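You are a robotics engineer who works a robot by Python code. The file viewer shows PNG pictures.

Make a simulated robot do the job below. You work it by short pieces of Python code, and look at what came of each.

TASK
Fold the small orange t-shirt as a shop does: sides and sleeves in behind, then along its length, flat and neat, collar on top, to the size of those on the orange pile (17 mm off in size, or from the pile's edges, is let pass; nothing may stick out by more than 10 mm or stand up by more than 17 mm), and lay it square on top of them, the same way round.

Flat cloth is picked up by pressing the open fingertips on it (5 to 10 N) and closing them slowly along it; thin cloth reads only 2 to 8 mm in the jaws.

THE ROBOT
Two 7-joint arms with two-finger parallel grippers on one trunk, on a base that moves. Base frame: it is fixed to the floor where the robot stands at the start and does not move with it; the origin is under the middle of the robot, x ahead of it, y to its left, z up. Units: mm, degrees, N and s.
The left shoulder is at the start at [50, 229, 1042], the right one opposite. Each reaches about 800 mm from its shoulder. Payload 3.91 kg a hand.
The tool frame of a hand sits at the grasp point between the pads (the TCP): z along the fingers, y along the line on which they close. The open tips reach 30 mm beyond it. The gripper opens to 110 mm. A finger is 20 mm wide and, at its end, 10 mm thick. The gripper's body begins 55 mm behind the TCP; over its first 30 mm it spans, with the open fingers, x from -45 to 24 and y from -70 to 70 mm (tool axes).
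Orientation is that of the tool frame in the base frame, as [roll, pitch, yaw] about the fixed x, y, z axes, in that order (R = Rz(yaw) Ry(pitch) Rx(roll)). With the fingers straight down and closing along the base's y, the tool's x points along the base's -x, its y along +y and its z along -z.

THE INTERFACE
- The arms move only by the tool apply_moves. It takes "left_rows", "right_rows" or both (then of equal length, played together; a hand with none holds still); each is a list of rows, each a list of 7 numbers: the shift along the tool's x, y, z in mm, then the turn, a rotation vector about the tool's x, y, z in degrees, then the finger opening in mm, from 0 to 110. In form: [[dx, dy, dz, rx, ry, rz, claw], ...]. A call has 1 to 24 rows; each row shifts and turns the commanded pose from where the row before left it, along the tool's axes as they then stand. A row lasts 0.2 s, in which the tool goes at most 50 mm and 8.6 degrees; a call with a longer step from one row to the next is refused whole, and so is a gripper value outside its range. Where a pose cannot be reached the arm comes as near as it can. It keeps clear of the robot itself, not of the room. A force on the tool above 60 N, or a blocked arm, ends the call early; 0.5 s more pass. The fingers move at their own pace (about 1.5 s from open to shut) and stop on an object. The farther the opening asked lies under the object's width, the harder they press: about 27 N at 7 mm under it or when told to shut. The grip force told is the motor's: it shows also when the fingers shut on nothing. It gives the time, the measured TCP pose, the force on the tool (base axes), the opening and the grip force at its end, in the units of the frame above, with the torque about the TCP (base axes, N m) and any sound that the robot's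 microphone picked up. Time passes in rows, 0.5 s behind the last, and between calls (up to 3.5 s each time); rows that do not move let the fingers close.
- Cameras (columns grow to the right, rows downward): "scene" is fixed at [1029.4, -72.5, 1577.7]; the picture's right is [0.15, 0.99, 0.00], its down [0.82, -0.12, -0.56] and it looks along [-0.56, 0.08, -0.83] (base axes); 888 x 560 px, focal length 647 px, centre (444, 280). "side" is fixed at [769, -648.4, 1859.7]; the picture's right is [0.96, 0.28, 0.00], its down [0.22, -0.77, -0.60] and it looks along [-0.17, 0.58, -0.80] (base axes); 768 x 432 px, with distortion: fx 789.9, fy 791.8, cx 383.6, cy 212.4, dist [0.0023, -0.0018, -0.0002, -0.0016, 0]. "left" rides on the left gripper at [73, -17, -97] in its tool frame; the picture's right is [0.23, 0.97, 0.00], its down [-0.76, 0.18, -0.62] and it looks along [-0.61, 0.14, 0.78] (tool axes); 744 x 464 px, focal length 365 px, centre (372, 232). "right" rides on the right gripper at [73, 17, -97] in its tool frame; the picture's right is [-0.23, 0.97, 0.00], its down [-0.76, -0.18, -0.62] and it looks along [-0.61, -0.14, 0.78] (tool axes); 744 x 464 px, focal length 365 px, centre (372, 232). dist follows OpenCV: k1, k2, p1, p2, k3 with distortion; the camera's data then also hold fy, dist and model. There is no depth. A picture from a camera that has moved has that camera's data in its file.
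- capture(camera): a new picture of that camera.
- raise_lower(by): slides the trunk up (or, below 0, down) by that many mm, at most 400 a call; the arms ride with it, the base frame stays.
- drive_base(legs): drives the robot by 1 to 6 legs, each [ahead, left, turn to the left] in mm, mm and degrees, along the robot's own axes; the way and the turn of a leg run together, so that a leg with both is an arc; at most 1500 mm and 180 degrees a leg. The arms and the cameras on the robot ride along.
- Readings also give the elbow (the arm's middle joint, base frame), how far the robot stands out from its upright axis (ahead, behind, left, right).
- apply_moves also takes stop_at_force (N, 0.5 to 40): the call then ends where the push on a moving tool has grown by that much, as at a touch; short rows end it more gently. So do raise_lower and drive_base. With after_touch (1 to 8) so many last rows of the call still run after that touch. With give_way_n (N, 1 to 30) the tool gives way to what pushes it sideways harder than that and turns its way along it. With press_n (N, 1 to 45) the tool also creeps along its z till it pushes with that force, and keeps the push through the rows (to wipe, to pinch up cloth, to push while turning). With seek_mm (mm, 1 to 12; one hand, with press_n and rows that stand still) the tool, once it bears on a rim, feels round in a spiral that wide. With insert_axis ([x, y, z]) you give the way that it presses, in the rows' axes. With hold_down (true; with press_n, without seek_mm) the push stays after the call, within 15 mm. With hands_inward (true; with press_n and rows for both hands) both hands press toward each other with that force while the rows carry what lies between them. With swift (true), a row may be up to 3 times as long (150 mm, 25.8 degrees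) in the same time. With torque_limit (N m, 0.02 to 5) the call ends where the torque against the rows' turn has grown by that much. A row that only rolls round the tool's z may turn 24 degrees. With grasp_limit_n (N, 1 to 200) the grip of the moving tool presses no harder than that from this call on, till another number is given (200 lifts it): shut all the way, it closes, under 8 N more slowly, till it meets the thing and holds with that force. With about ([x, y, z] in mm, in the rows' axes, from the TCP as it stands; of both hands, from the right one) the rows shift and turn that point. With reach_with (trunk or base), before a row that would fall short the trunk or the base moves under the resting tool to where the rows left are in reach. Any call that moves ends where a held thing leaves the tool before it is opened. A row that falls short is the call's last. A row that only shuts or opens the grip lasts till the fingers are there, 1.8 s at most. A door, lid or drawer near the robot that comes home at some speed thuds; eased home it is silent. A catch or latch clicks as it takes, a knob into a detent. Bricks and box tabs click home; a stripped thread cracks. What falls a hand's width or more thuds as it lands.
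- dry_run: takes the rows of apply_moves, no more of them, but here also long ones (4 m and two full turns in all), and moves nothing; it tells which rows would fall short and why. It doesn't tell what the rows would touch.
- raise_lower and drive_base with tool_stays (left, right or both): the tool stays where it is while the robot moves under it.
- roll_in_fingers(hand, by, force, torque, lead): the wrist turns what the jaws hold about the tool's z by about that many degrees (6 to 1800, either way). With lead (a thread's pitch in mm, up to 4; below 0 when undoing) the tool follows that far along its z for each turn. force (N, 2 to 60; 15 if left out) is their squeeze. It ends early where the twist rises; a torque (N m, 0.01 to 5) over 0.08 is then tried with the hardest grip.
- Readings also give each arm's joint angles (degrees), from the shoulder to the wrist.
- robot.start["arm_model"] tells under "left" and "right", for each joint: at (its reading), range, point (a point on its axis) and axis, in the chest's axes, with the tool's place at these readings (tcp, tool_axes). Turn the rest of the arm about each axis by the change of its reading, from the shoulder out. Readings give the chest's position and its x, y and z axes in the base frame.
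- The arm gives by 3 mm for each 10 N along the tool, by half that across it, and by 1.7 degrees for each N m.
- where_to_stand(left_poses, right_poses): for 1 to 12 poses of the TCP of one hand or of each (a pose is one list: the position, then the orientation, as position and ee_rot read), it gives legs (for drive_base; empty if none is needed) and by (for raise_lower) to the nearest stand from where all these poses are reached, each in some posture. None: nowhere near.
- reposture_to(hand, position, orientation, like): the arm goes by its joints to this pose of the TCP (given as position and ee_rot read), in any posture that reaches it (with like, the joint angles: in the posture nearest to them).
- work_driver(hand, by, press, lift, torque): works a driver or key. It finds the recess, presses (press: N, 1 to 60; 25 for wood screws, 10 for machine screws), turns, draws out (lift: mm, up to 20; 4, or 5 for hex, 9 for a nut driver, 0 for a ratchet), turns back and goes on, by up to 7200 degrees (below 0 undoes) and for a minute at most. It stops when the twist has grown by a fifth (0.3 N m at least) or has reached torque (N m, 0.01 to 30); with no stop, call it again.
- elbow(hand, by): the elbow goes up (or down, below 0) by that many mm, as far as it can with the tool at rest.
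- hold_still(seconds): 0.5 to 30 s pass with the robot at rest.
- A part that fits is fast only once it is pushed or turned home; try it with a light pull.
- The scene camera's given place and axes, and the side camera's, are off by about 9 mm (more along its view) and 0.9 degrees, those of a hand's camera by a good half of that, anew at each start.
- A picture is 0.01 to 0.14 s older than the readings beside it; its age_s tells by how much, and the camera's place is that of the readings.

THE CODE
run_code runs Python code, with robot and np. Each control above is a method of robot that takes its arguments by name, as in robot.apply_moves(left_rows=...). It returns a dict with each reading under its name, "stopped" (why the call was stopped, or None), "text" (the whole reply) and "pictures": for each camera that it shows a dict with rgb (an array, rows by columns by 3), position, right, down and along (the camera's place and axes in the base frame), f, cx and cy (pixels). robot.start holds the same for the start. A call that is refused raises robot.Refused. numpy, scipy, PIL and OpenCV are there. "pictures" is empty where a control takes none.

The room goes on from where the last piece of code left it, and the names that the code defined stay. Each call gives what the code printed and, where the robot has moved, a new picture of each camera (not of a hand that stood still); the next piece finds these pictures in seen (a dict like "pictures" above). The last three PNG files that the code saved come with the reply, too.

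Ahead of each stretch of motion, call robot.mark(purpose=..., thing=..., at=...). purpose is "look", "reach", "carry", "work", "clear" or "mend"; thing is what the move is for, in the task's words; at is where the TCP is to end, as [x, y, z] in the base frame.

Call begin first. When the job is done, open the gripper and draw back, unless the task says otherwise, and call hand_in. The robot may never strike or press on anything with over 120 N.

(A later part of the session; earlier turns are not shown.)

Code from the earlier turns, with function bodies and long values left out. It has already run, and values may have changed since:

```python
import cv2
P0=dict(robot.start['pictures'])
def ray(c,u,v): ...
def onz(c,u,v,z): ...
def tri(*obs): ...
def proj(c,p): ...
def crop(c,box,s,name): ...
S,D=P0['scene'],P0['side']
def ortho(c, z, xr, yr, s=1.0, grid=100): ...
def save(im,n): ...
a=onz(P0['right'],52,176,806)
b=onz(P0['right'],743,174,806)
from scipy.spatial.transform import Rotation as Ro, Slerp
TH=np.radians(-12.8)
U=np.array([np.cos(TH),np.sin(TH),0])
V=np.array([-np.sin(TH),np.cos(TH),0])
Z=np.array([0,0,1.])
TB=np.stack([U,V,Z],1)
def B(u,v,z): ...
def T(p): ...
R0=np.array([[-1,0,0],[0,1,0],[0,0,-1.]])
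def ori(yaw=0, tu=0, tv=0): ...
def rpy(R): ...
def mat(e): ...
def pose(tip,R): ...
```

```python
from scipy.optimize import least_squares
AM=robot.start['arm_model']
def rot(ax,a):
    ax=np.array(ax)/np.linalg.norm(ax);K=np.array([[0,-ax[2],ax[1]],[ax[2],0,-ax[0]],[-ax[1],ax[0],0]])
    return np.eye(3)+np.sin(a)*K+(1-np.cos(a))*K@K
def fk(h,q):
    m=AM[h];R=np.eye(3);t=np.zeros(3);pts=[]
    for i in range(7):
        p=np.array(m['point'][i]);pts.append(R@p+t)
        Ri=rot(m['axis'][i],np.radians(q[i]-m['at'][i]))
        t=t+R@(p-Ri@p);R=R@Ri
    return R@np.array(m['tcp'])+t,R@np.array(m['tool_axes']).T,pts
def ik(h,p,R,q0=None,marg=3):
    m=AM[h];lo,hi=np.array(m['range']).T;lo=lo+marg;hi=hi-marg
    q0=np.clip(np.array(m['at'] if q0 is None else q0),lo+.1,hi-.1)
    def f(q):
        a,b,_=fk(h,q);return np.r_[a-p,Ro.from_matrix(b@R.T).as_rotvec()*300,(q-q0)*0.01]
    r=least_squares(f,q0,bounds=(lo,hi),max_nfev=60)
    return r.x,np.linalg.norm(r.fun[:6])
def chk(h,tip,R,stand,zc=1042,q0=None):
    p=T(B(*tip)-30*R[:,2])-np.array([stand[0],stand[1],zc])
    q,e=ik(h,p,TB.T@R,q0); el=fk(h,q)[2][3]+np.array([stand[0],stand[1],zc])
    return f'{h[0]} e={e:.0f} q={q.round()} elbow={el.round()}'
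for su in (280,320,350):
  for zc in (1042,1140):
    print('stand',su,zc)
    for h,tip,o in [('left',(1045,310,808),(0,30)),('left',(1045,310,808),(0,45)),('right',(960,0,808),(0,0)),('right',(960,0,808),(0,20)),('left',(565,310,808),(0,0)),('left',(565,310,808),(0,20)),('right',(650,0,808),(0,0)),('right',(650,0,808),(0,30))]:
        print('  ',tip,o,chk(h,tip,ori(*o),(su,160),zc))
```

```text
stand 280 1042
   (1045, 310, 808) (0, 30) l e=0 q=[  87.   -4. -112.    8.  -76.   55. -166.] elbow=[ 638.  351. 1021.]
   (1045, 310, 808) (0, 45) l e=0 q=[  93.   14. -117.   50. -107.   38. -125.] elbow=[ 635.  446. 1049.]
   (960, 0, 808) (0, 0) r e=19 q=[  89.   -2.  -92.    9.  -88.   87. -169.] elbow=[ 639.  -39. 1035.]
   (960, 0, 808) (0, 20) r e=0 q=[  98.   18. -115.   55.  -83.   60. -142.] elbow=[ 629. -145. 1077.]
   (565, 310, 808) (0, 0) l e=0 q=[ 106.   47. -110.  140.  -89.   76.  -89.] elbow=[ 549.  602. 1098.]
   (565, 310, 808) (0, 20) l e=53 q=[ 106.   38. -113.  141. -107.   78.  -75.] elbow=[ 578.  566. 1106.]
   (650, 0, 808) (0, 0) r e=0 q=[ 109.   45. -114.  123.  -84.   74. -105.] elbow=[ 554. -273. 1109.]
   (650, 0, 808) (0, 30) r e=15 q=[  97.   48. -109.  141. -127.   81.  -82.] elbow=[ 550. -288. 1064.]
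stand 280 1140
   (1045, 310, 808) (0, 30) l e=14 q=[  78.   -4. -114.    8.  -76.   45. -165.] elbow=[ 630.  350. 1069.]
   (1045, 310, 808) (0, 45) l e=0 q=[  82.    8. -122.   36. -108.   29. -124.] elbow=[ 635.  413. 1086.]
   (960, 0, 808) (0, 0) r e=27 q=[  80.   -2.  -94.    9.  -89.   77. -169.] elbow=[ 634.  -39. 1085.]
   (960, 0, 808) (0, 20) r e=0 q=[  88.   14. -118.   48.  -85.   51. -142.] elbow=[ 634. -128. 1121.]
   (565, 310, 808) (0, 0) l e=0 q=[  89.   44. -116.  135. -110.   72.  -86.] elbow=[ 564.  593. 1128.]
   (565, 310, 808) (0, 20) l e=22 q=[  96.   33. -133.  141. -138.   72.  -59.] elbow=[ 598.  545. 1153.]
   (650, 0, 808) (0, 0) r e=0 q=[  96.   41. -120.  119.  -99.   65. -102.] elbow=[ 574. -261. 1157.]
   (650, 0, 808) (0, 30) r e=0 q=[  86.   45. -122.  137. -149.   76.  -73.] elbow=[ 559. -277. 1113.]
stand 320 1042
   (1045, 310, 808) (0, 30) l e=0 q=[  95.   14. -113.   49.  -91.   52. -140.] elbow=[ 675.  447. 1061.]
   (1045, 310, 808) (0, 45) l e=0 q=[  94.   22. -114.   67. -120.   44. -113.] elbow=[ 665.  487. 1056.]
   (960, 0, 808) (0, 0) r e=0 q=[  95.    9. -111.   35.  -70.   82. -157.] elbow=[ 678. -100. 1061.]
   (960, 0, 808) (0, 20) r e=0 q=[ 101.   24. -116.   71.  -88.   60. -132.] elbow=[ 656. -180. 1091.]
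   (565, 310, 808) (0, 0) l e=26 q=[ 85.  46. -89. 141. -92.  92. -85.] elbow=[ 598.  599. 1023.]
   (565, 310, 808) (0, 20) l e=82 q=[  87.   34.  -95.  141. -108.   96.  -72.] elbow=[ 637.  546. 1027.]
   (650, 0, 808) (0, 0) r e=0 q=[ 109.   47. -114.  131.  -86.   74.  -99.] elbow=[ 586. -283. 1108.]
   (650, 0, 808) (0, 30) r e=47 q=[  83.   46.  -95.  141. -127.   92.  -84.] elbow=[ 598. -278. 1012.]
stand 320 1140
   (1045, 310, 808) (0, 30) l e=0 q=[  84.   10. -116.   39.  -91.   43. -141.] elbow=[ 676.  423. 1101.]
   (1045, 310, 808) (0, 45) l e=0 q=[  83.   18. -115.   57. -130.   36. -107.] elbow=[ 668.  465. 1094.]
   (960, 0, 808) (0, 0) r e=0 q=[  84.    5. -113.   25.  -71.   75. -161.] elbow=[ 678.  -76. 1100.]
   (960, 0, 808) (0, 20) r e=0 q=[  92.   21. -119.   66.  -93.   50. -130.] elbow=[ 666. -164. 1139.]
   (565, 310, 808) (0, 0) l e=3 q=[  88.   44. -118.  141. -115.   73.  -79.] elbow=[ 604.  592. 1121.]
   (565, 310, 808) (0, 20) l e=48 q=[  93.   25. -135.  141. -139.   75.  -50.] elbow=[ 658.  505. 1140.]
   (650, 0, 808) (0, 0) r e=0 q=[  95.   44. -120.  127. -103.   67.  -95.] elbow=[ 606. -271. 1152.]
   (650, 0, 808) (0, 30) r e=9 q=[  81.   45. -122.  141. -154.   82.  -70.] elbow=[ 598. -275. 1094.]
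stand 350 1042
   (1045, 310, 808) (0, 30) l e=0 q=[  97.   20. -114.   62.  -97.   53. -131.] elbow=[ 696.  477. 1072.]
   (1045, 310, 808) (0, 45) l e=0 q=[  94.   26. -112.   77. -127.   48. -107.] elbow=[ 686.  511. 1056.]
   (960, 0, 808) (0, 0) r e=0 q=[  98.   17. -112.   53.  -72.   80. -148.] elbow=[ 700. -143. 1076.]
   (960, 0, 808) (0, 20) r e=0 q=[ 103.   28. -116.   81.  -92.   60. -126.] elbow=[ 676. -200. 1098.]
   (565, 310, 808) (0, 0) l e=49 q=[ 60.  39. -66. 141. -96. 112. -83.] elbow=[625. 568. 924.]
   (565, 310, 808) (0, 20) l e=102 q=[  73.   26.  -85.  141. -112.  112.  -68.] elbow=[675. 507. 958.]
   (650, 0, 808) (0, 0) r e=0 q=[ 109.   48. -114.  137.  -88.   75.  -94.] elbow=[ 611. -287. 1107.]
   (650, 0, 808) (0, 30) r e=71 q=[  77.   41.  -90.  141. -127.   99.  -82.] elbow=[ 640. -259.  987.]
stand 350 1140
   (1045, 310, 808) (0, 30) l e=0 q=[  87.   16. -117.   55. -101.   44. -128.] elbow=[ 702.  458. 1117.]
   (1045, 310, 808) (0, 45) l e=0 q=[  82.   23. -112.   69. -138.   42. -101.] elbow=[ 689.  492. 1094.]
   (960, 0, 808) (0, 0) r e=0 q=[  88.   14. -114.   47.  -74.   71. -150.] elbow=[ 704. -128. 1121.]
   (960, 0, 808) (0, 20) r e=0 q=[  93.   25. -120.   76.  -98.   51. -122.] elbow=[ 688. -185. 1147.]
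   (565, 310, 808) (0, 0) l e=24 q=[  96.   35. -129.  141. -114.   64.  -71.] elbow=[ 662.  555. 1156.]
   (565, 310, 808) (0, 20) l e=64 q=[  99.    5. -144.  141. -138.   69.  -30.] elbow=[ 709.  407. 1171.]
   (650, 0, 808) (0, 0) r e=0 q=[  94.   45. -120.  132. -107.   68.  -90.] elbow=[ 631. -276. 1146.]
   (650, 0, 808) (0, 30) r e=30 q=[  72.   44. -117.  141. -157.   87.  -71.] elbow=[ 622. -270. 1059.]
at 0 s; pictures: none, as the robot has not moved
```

```python
robot.mark(purpose='reach',thing='small orange t-shirt',at=[float(x) for x in B(660,326,1036)])
last=robot.drive_base(legs=[[266,132,-12.8]])
print(last['text'])
```

```text
time_s: 2.3
left_position: [714.3, 174.6, 1035.5]
left_ee_rot: [179.9, -0.2, 167.5]
left_wrist_force: [0.1, -0.1, 0.2]
left_moment: [0.01, 0.03, 0.0]
left_gripper_width: 109.9
left_grasp_force: 0.2
left_joint angles: [124.4, 41.2, -99.5, 103.2, -61.8, 97.5, -118.1]
left_elbow: [617.9, 454.9, 1178.1]
right_position: [578.3, -84.2, 1076.5]
right_ee_rot: [179.9, 0.0, 166.6]
right_wrist_force: [0.2, 0.3, 0.3]
right_moment: [-0.04, 0.02, 0.01]
right_gripper_width: 109.9
right_grasp_force: 0.0
right_joint angles: [132.4, 36.7, -94.9, 110.6, -51.0, 97.2, -104.5]
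right_elbow: [426.2, -339.0, 1216.0]
trunk travel left (down, up): [-262.0, 241.0]
robot x, y, heading: [275.9, 102.4, -12.7]
stands out: [460.0, 300.0, 480.0, 460.0]
chest position: [277.2, 103.5, 1041.9]
chest axes: [[0.9752, -0.2215, -0.0002], [0.2215, 0.9752, -0.0001], [0.0002, 0.0001, 1.0]]
at 2 s; pictures: scene, right, left, side
```

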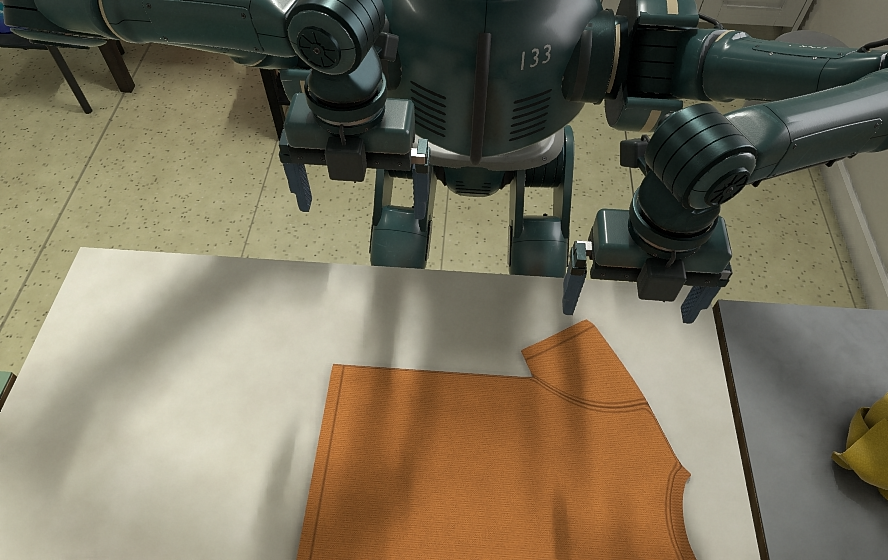

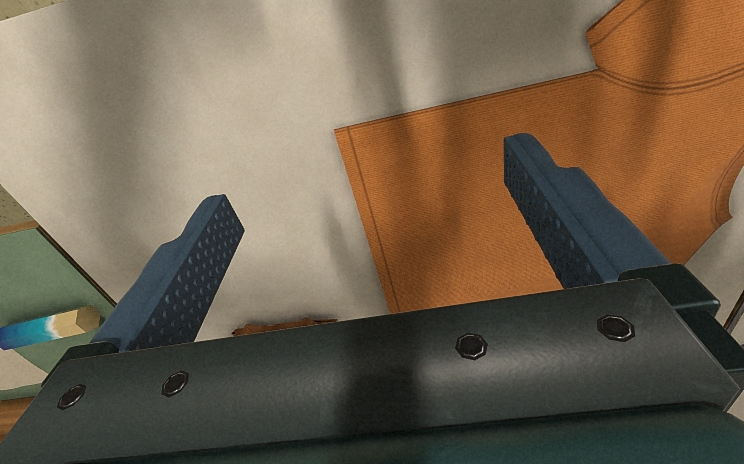

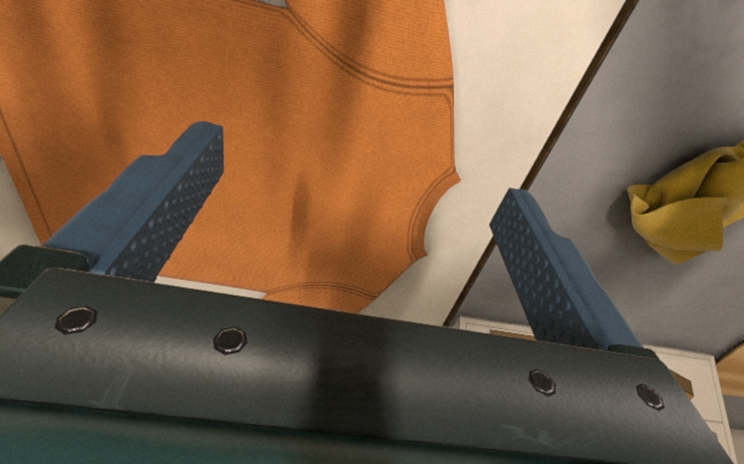

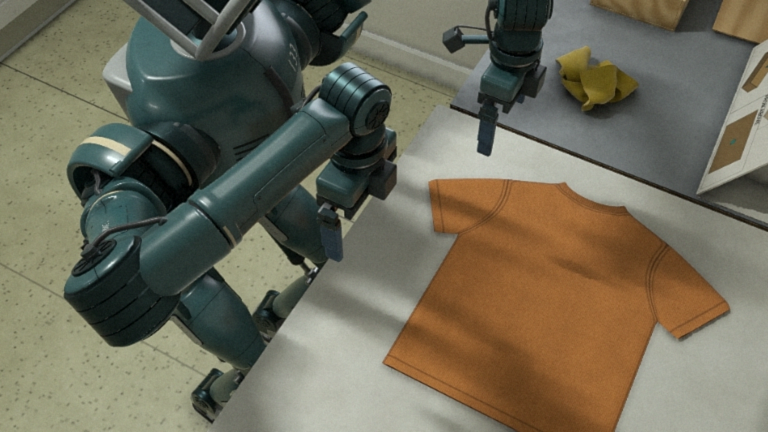

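```python
P1=dict(seen)
for p in [(232,333),(338,321)]: print(T(onz(P1['right'],*p,808)).round())
def cur(h,r=None):
    r=r or last
    return np.array(r[h+'_position'],float),mat(r[h+'_ee_rot'])
def rows_from(p,R,seq):
    out=[]
    for q,Q,c in seq:
        d=R.T@(q-p);rv=np.degrees(Ro.from_matrix(R.T@Q).as_rotvec())
        out.append([*map(float,d),*map(float,rv),float(c)]);p,R=q,Q
    return out
def ease(n,k=0.6):
    t=np.arange(1,n+1)/n; return (1-k)*t+k*(0.5-0.5*np.cos(np.pi*t))
def line(p,R,q,Q,c0,c1,n=None,step=38,rs=6.0,k=0.6):
    ang=np.degrees(np.linalg.norm(Ro.from_matrix(R.T@Q).as_rotvec()))
    n=n or max(1,int(np.ceil(max(np.linalg.norm(q-p)/step,ang/rs))))
    sl=Slerp([0,1],Ro.from_matrix([R,Q]))
    return [(p+(q-p)*t,sl(min(t,1)).as_matrix(),c0+(c1-c0)*t) for t in ease(n,k)]
def show(r):
    print('t',r['time_s'],'stopped',r['stopped'])
    for h in('left','right'):
        p,R=cur(h,r);tip=T(p+30*R[:,2]);zz=TB.T@R[:,2]
        print(h,'tip',tip.round(1),'z',zz.round(3),'y',(TB.T@R[:,1]).round(3),'F',T(r[h+'_wrist_force']).round(1),'w',r[h+'_gripper_width'],'g',r[h+'_grasp_force'],'q',r[h+'_joint angles'])
    print('chest',T(r['chest position']).round(1))
    for l in r['text'].split('\n'):
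        if not l.startswith(('left_','right_','time_s','trunk tr','robot x','stands','chest')): print('  >',l)
def camat(h,p,R):
    c=dict(P0[h]);p0,R0_=cur(h,robot.start);M=R@R0_.T
    c['position']=p+M@(P0[h]['position']-p0)
    for k in('right','down','along'): c[k]=M@P0[h][k]
    return c
show(last)
Rl=ori(0,10,0);pl=B(800,-130,1050)
c=camat('right',pl,Rl)
print(proj(c,[B(u,v,830) for u in(920,1150) for v in(-280,-40)]).round())
p,R=cur('right')
rows=rows_from(p,R,line(p,R,pl,Rl,110,110))
print(len(rows),robot.dry_run(right_rows=rows)['text'])
```

```text
[ 945. -279.  808.]
[ 956. -101.  808.]
t 2.3 stopped None
left tip [ 657.8  328.6 1005.5] z [-0.003  0.002 -1.   ] y [-0.005  1.     0.002] F [ 0.1 -0.1  0.2] w 109.9 g 0.2 q [124.4, 41.2, -99.5, 103.2, -61.8, 97.5, -118.1]
right tip [ 582.6   46.1 1046.5] z [ 0.     0.002 -1.   ] y [0.01  1.    0.002] F [0.1 0.3 0.3] w 109.9 g 0.0 q [132.4, 36.7, -94.9, 110.6, -51.0, 97.2, -104.5]
chest [ 247.4  162.3 1041.9]
[[249. 171.]
 [485. 120.]
 [321. 289.]
 [485. 262.]]
8 every row is in reach
at 2 s; pictures: scene, side
```

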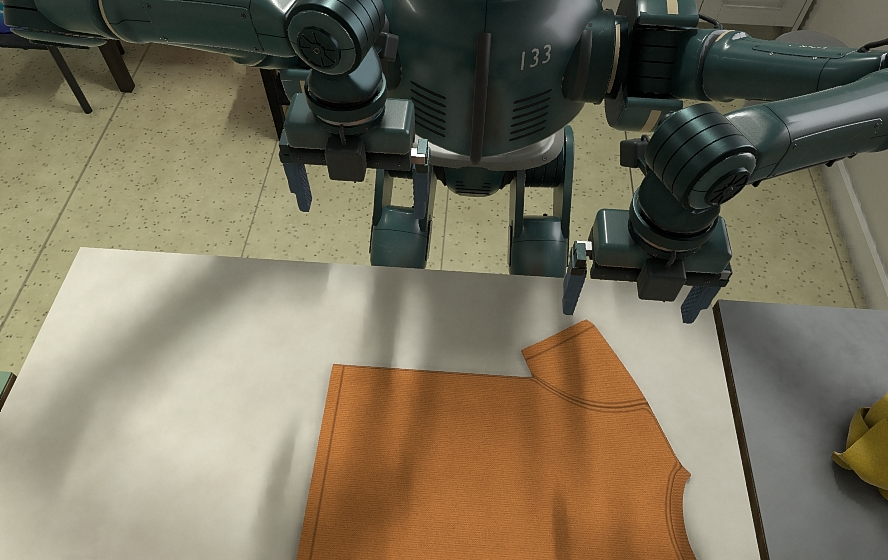

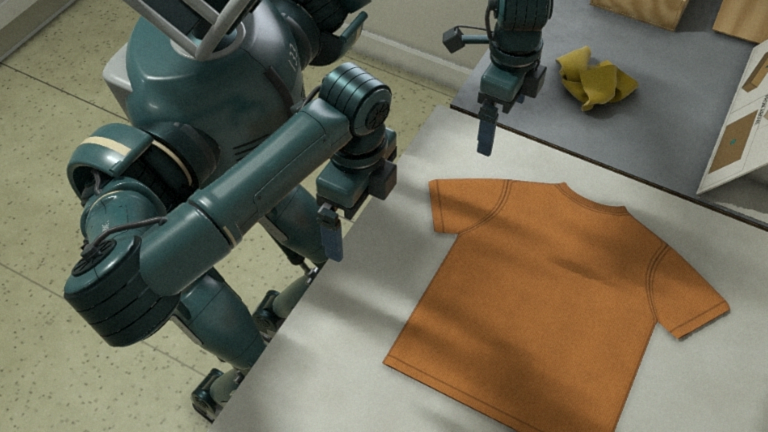

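```python
Rl=ori(0,14,0);pl=B(835,-150,1035)
c=camat('right',pl,Rl)
print(proj(c,[B(u,v,830) for u in(940,1220) for v in(-290,-90)]).round())
p,R=cur('right')
rows=rows_from(p,R,line(p,R,pl,Rl,110,110))
d=robot.dry_run(right_rows=rows)['text'];print(d)
if 'every row' in d:
    robot.mark(purpose='look',thing='orange pile',at=[float(x) for x in pl])
    last=robot.apply_moves(right_rows=rows);show(last)
```

```text
[[243. 151.]
 [453. 104.]
 [332. 288.]
 [462. 267.]]
every row is in reach
t 4.5 stopped None
left tip [ 658.1  328.8 1005.6] z [-0.003  0.002 -1.   ] y [-0.005  1.     0.002] F [ 0.1 -0.1  0. ] w 109.9 g 0.0 q [124.4, 41.2, -99.6, 103.3, -61.8, 97.4, -118.1]
right tip [ 843.3 -149.9 1006.1] z [ 0.239  0.003 -0.971] y [-0.001  1.     0.003] F [ 0.1  0.4 -0.1] w 109.9 g 0.1 q [117.3, 41.3, -103.8, 67.0, -78.7, 89.6, -155.6]
chest [ 247.7  162.5 1042.3]
  > right joints allow a turn about the tool's z of: [330.0, -10.0]
at 4 s; pictures: scene, right, side
```

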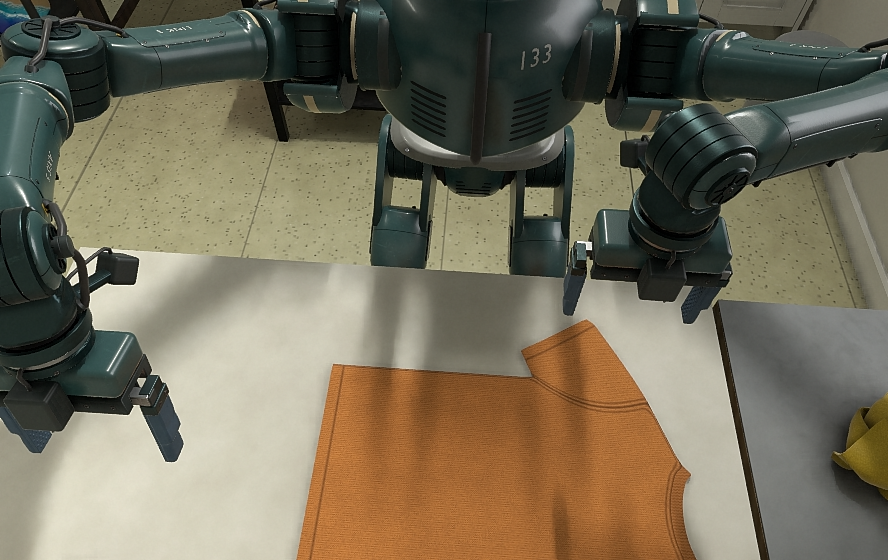

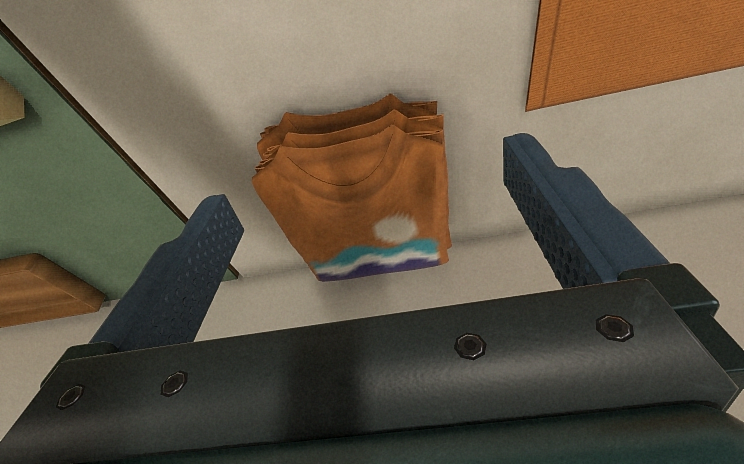

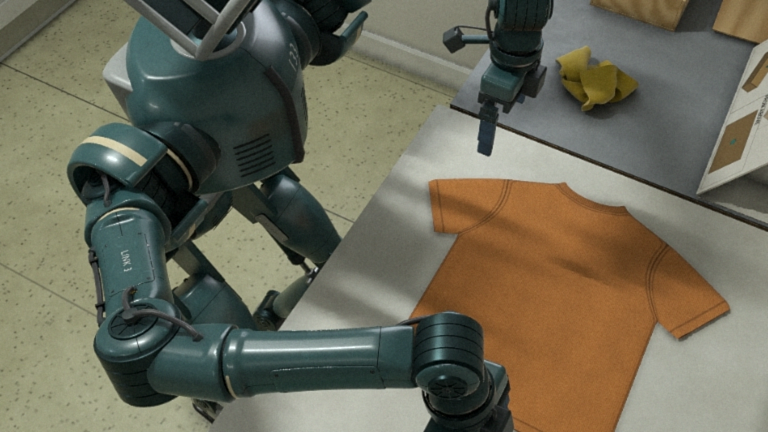

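```python
P2=dict(seen);C=P2['right']
crop(C,(235,75,475,295),5,'a.png')
def orthoT(c,z,ur,vr,s=1.0,grid=50):
    c=dict(c)
    for k in('position','right','down','along'): c[k]=TB.T@np.array(c[k])
    return ortho(c,z,ur,vr,s,grid)
save(np.hstack([orthoT(C,z,(880,1260),(-340,-40),2) for z in(808,850)]),'b.png')
save(orthoT(C,808,(800,1400),(-600,300),1.2),'c.png')
```

```text
at 4 s; pictures: a.png, b.png, c.png
```

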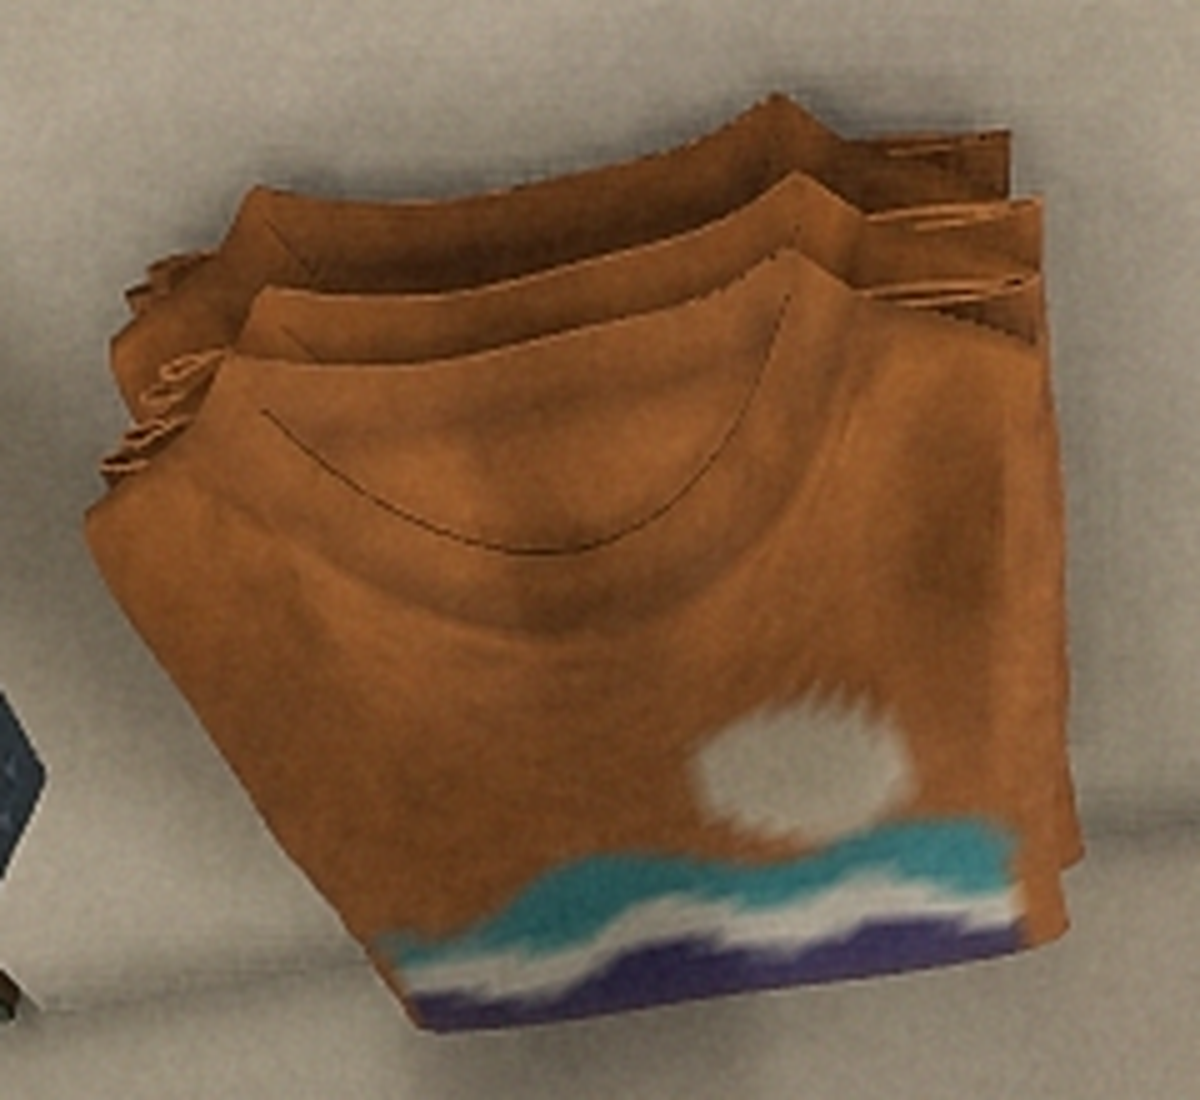

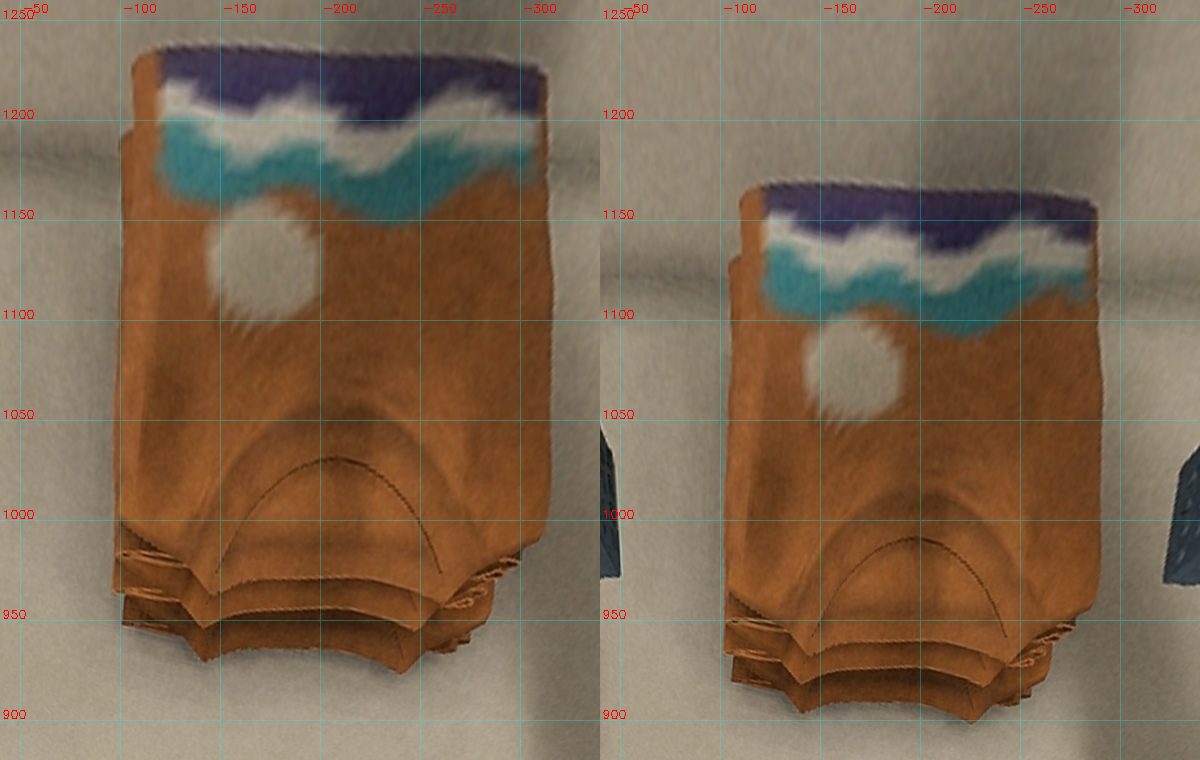

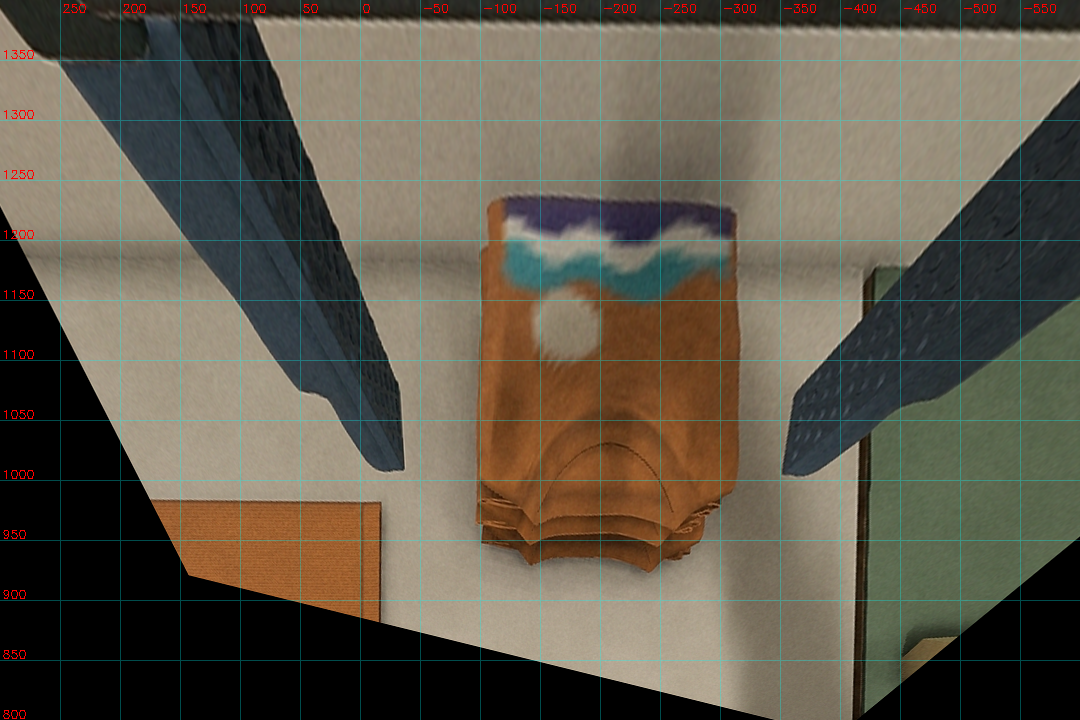

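```python
def patches(items,name,h=12,s=8,cols=6):
    tiles=[]
    for lab,c,u,v in items:
        u0,v0=int(round(u)),int(round(v))
        im=cv2.copyMakeBorder(np.ascontiguousarray(c['rgb']),h,h,h,h,cv2.BORDER_CONSTANT)[v0:v0+2*h+1,u0:u0+2*h+1]
        im=cv2.resize(im,None,fx=s,fy=s,interpolation=cv2.INTER_CUBIC)
        x,y=int((u-u0+h+.5)*s),int((v-v0+h+.5)*s)
        cv2.drawMarker(im,(x,y),(0,255,255),cv2.MARKER_CROSS,14,1)
        cv2.putText(im,f'{lab} {u:.1f},{v:.1f}',(2,12),0,0.4,(0,0,255),1);tiles.append(im)
    while len(tiles)%cols: tiles.append(np.zeros_like(tiles[0]))
    save(np.vstack([np.hstack(tiles[i:i+cols]) for i in range(0,len(tiles),cols)]),name)
CAM={'S':S,'D':D,'R0':P0['right'],'L0':P0['left'],'R1':P1['right'],'L1':P1['left'],'R2':P2['right']}
OBS=[('tNL','S',708,287),('tNL','D',437,104),('tNR','S',80,248),('tNR','R0',52,176),
('hemN','S',333,364),('hemN','D',384,362),('hemN','R0',392,279),('hemN','L0',38,195),('hemN','R1',334,129),
('pitN','S',531,377),('pitN','D',457,234),('pitN','L0',278,269),('pitN','R1',598,69),('pitN','L1',287,7),
('cufB','S',521,351),('cufB','D',435,232),('cufB','L0',274,247),('cufB','R1',587,32),
('colN','S',690,474),('colN','D',565,183),('colN','L1',460,181),
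('colF','D',626,207),('colF','L1',428,256),('colF','R1',732,218),
('shN','S',648,403),('shN','D',511,180),('shN','L1',454,91),
('shF','D',668,245),('shF','L1',376,298),('pitF','D',657,321),('pitF','L1',266,293),('hemF','R2',526,111),
('cufT','S',588,320),('cufT','D',429,182),('cufT','L0',364,240),('gry','S',719,301)]
patches([(a+' '+b,CAM[b],u,v) for a,b,u,v in OBS],'a.png')
```

```text
at 4 s; pictures: a.png
```

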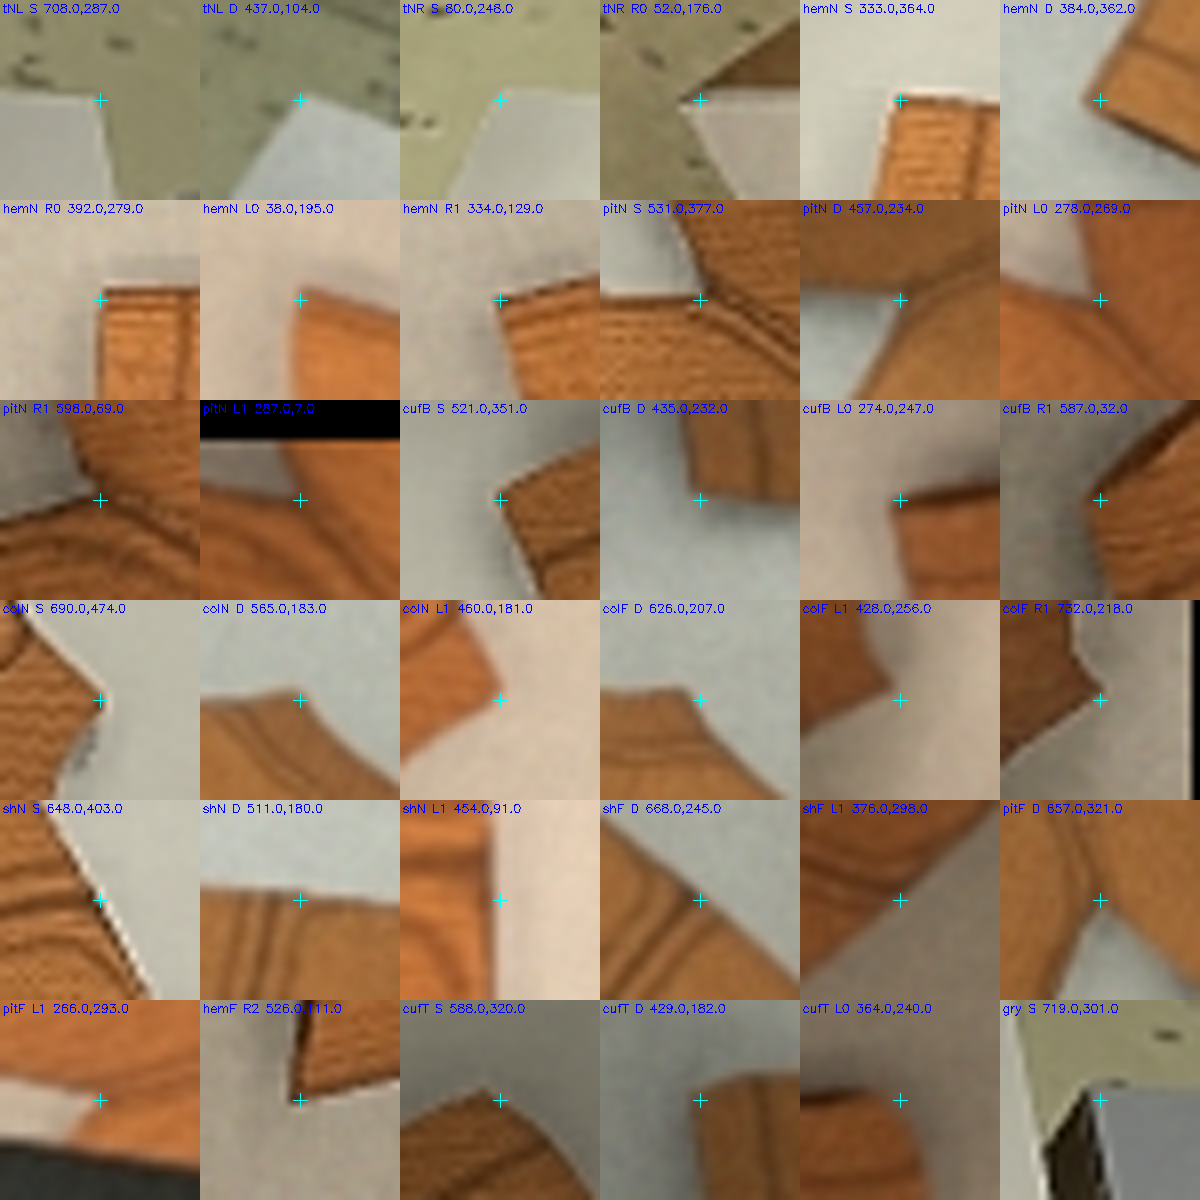

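```python
OBS=[('tNL','S',707.8,286.5),('tNL','D',437.2,103.4),('tNR','S',79.7,246.8),('tNR','R0',49.4,176.4),
('hemN','S',332.4,363.5),('hemN','D',381.8,362.0),('hemN','R0',392.3,277.6),('hemN','L0',37.6,193.4),('hemN','R1',333.5,128.8),
('pitN','S',531.8,376.2),('pitN','D',457.8,233.2),('pitN','L0',277.8,269.7),('pitN','R1',597.6,67.8),('pitN','L1',287.6,6.8),
('cufB','S',520.8,350.4),('cufB','D',434,231.3),('cufB','L0',272.9,248),('cufB','R1',585.4,32.6),
('colN','S',690.4,474.7),('colN','D',564.9,181.6),('colN','L1',460.4,180.4),
('colF','D',624.2,205.4),('colF','L1',427.2,254.2),('colF','R1',732,217.5),
('shN','S',647.3,402.5),('shN','D',507.7,179),('shN','L1',453.2,85.6),
('shF','D',666.8,243.8),('shF','L1',376.8,297),('pitF','D',656.8,321.8),('pitF','L1',265.8,292.6),('hemF','R2',524.5,111.4)]
st1={'left_position':[714.3,174.6,1035.5],'left_ee_rot':[179.9,-0.2,167.5],'right_position':[578.3,-84.2,1076.5],'right_ee_rot':[179.9,0,166.6]}
st2=dict(last)
def tp(h,st,q): p,R=cur(h,st);return p+R@np.array(q,float)
it=[]
for h,c,st in[('right',P2['right'],st2),('left',P1['left'],st1)]:
    for q in[(10,55,30),(-10,55,30),(10,-55,30),(-10,-55,30)]:
        it.append((f'{h[0]}{q[0]},{q[1]}',c,*proj(c,tp(h,st,q))[0]))
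for lab,h,c,st in[('S0l','left',S,robot.start),('S0r','right',S,robot.start),('D0l','left',D,robot.start),('S1l','left',P1['scene'],st1),('S1r','right',P1['scene'],st1),('D1l','left',P1['side'],st1),('D1r','right',P1['side'],st1),('S2r','right',P2['scene'],st2)]:
    for q in[(0,60,30),(0,-60,30)]:
        it.append((f'{lab}{q[1]}',c,*proj(c,tp(h,st,q))[0]))
patches(it,'a.png',h=16,s=6)
```

```text
at 4 s; pictures: a.png
```

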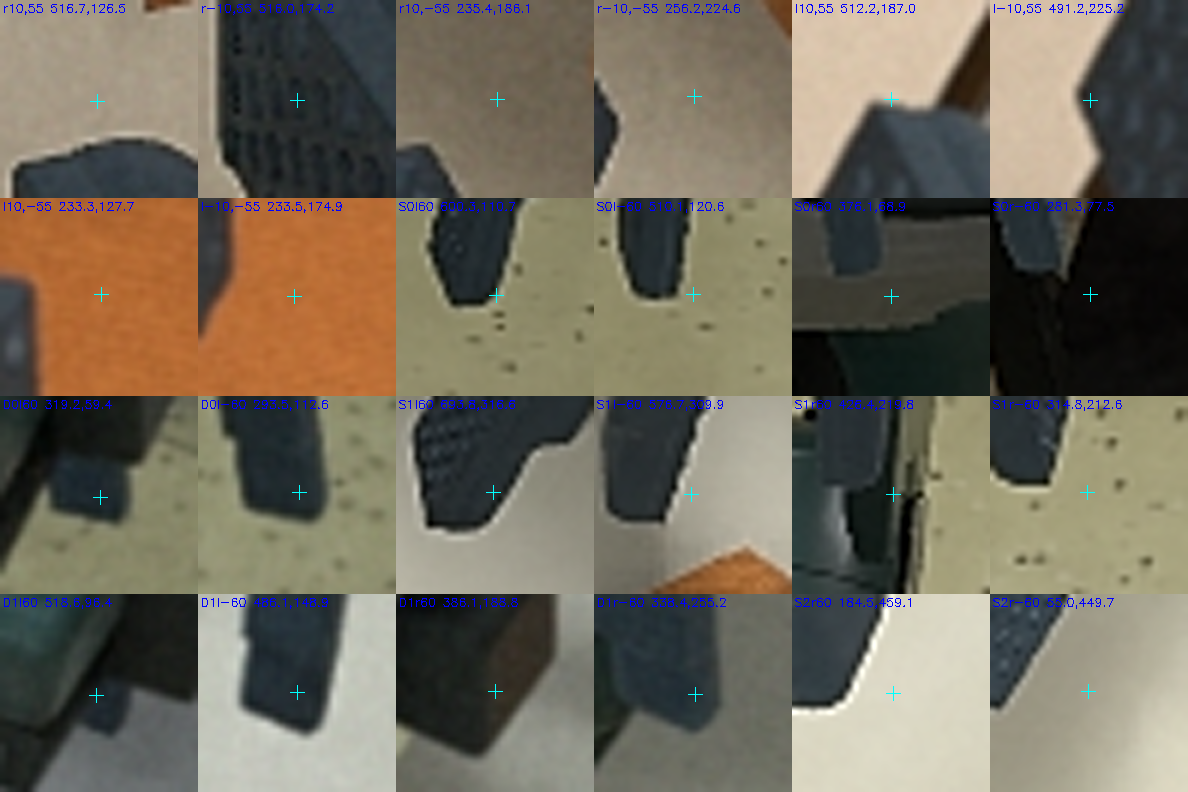

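```python
ST={'0':robot.start,'1':st1,'2':st2}
FO=[('R2','right','2',(10,55,30),503.3,137.5),('R2','right','2',(-10,55,30),503.5,184.5),('R2','right','2',(10,-55,30),224,193.6),('R2','right','2',(-10,-55,30),243.7,230),
('L1','left','1',(10,55,30),509,187.5),('L1','left','1',(-10,55,30),488.8,224.5),('L1','left','1',(10,-55,30),222,125.5),('L1','left','1',(-10,-55,30),223,171),
('S','left','0',(-10,60,30),596,112.4),('S','left','0',(-10,-60,30),503.4,121.3),('S','right','0',(-10,60,30),369.1,65.4),('S','right','0',(-10,-60,30),273,73.8),
('S','left','1',(-10,60,30),687.8,322.8),('S','left','1',(-10,-60,30),567.5,314.6),('S','right','1',(-10,60,30),419.6,218.6),('S','right','1',(-10,-60,30),304.3,211.4),('S','right','2',(-10,60,30),172,461.8),
('D','left','0',(0,55,30),317.5,62.7),('D','left','0',(0,-65,30),289.5,116.6),('D','left','1',(0,-65,30),483.3,153.8),('D','right','1',(0,-65,30),332.6,259.9)]
def corr(c,x,off=None):
    c=dict(c);A=np.stack([c['right'],c['down'],c['along']],1)
    Uu,_,Vt=np.linalg.svd(A);A=Uu@Vt
    c['position']=np.array(c['position'])+A@x[:3]+(0 if off is None else off)
    A=A@Ro.from_rotvec(np.radians(x[3:6])).as_matrix()
    c['right'],c['down'],c['along']=A.T;return c
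names=sorted({o[0] for o in OBS})
def unpack(x):
    cx={k:x[6*i:6*i+6] for i,k in enumerate('SDRL')}
    off={'R0':x[24:27],'R1':x[24:27]+x[33:36],'R2':x[27:30],'L0':x[30:33],'L1':x[30:33]+x[33:36]}
    zt=x[36];pts={n:x[37+3*i:40+3*i] for i,n in enumerate(names)}
    cams={k:corr(CAM[k],cx[k[0]],off.get(k)) for k in CAM}
    return cx,off,zt,pts,cams
def res(x):
    cx,off,zt,pts,cams=unpack(x);r=[]
    for n,k,u,v in OBS: r+=list((proj(cams[k],pts[n])[0]-[u,v])/0.7)
    for k,h,s_,q,u,v in FO: r+=list((proj(cams[k],tp(h,ST[s_],q)+off[h[0].upper()+s_])[0]-[u,v])/1.2)
    for k in 'SD': r+=list(cx[k]/[5,5,8,.55,.55,.55])
    for k in 'RL': r+=list(cx[k]/[3,3,4,.35,.35,.35])
    r+=list(x[24:33]/2.2)+list(x[33:36]/[1.5,1.5,.5])
    for n in names:
        r.append((pts[n][2]-zt-(0 if n[0]=='t' else 7 if n=='cufB' else 3))/(0.3 if n[0]=='t' else 4 if n=='cufB' else 1.5))
    r.append((T(pts['hemF'])[0]+T(pts['hemN'])[0]-T(pts['pitF'])[0]-T(pts['pitN'])[0])/4)
    return np.array(r)
x0=np.zeros(37+3*len(names));x0[36]=805
for i,n in enumerate(names):
    o=[o for o in OBS if o[0]==n][0];x0[37+3*i:40+3*i]=onz(CAM[o[1]],o[2],o[3],806)
sol=least_squares(res,x0,loss='soft_l1',f_scale=2)
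CX,OFF,ZT,PTS,CAMS=unpack(sol.x)
np.set_printoptions(suppress=True,precision=2,linewidth=160)
print(CX,OFF,ZT,sep='\n')
for n in names: print(n,T(PTS[n]))
print(sol.fun[:2*len(OBS)]*.7);print(sol.fun[2*len(OBS):2*len(OBS)+2*len(FO)]*1.2)
def cc(pics,k): return corr(pics[k],CX[{'scene':'S','side':'D','right':'R','left':'L'}[k]])
save(np.hstack([orthoT(CAMS['R2'],z,(880,1260),(-340,-40),2) for z in(ZT+10,ZT+50)]),'a.png')
save(orthoT(CAMS['D'],ZT+3,(500,1100),(-60,500),2),'b.png')
```

```text
{'S': array([-1.18,  2.23,  6.35, -0.34,  0.75, -0.37]), 'D': array([-1.73, -2.9 , -1.  , -0.1 ,  0.32, -0.11]), 'R': array([ 4.01, -1.16, -0.56,  0.83,  0.39, -0.81]), 'L': array([ 2.95, -0.27,  3.43, -0.13, -0.16,  0.  ])}
{'R0': array([-1.13,  0.24, -0.53]), 'R1': array([-1.83,  0.43, -0.36]), 'R2': array([-1.01,  2.77, -0.2 ]), 'L0': array([ 2.94, -3.28,  0.96]), 'L1': array([ 2.24, -3.09,  1.13])}
798.2954527530574
colF [863.44 444.57 801.18]
colN [756.91 444.98 800.94]
cufB [607.4  239.59 804.25]
hemF [975.61  -7.59 801.21]
hemN [644.78  -6.71 801.83]
pitF [978.77 256.88 800.05]
pitN [642.44 255.96 801.37]
shF [950.18 402.99 801.92]
shN [668.27 402.34 801.81]
tNL [478.74 509.11 798.28]
tNR [ 484.29 -410.51  798.31]
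[-0.23  0.05  0.14 -0.38  0.21  0.31 -0.18 -0.04  0.29 -0.18  0.02  0.29 -0.07  0.19  0.18 -0.23 -0.09  0.18  0.65  0.07  0.04  0.4   0.03  0.05  0.04  0.09
 -0.22 -0.23 -0.46  0.16  0.44 -0.07 -0.17  0.01  0.2  -0.28 -0.01 -0.15 -0.11  0.19  0.08  0.22 -0.26  0.37 -0.08  0.71  0.12 -0.51 -0.05  0.29  0.18 -0.17
 -0.02 -0.24  0.15  0.11  0.07 -0.22  0.01 -0.41 -0.29  0.13  0.01  0.03]
[-0.18  0.44 -0.5   0.25 -0.06 -1.28  1.05  0.76  0.24 -1.75 -0.76  0.35  0.4  -0.58  0.64  2.49 -0.7  -0.82  0.3  -0.54  0.86 -0.07  0.17 -0.75 -0.85 -0.28
  0.78  0.32 -1.2   0.72  0.42 -0.34 -0.59  0.28 -1.25  0.34  0.85  0.24 -0.66 -0.33 -0.69 -1.4 ]
at 4 s; pictures: a.png, b.png
```

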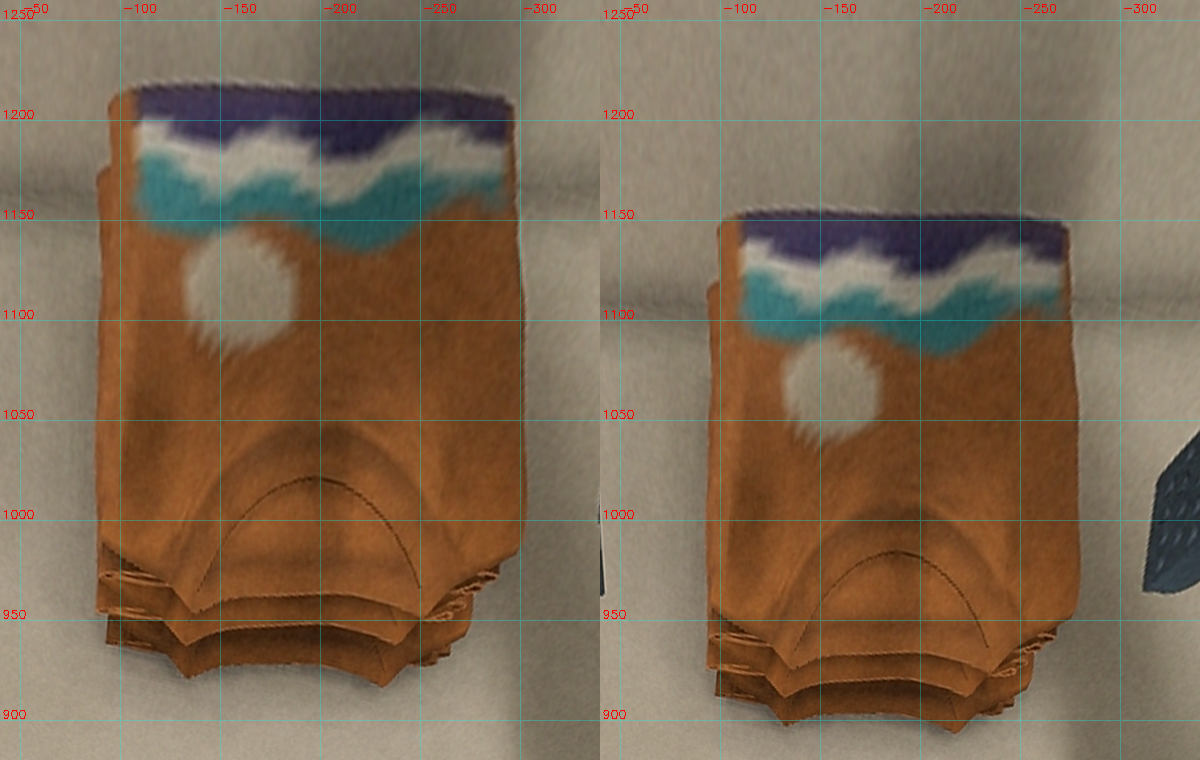

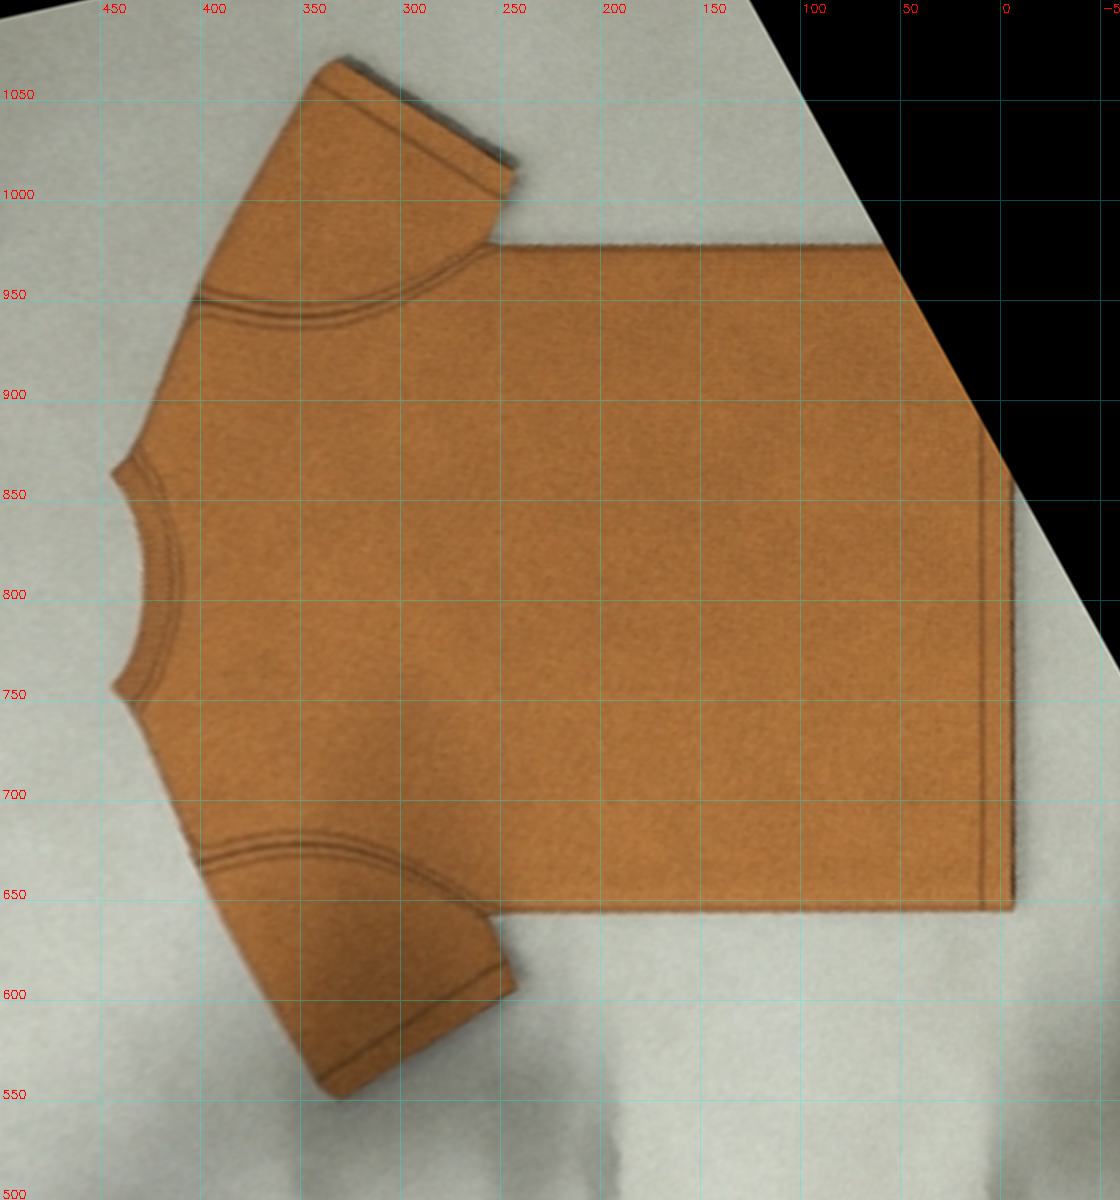

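```python
crop(P0['left'],(255,225,385,325),8,'a.png')
crop(P1['right'],(560,0,744,120),6,'b.png')
crop(P2['right'],(490,0,744,130),5,'c.png')
```

```text
at 4 s; pictures: a.png, b.png, c.png
```

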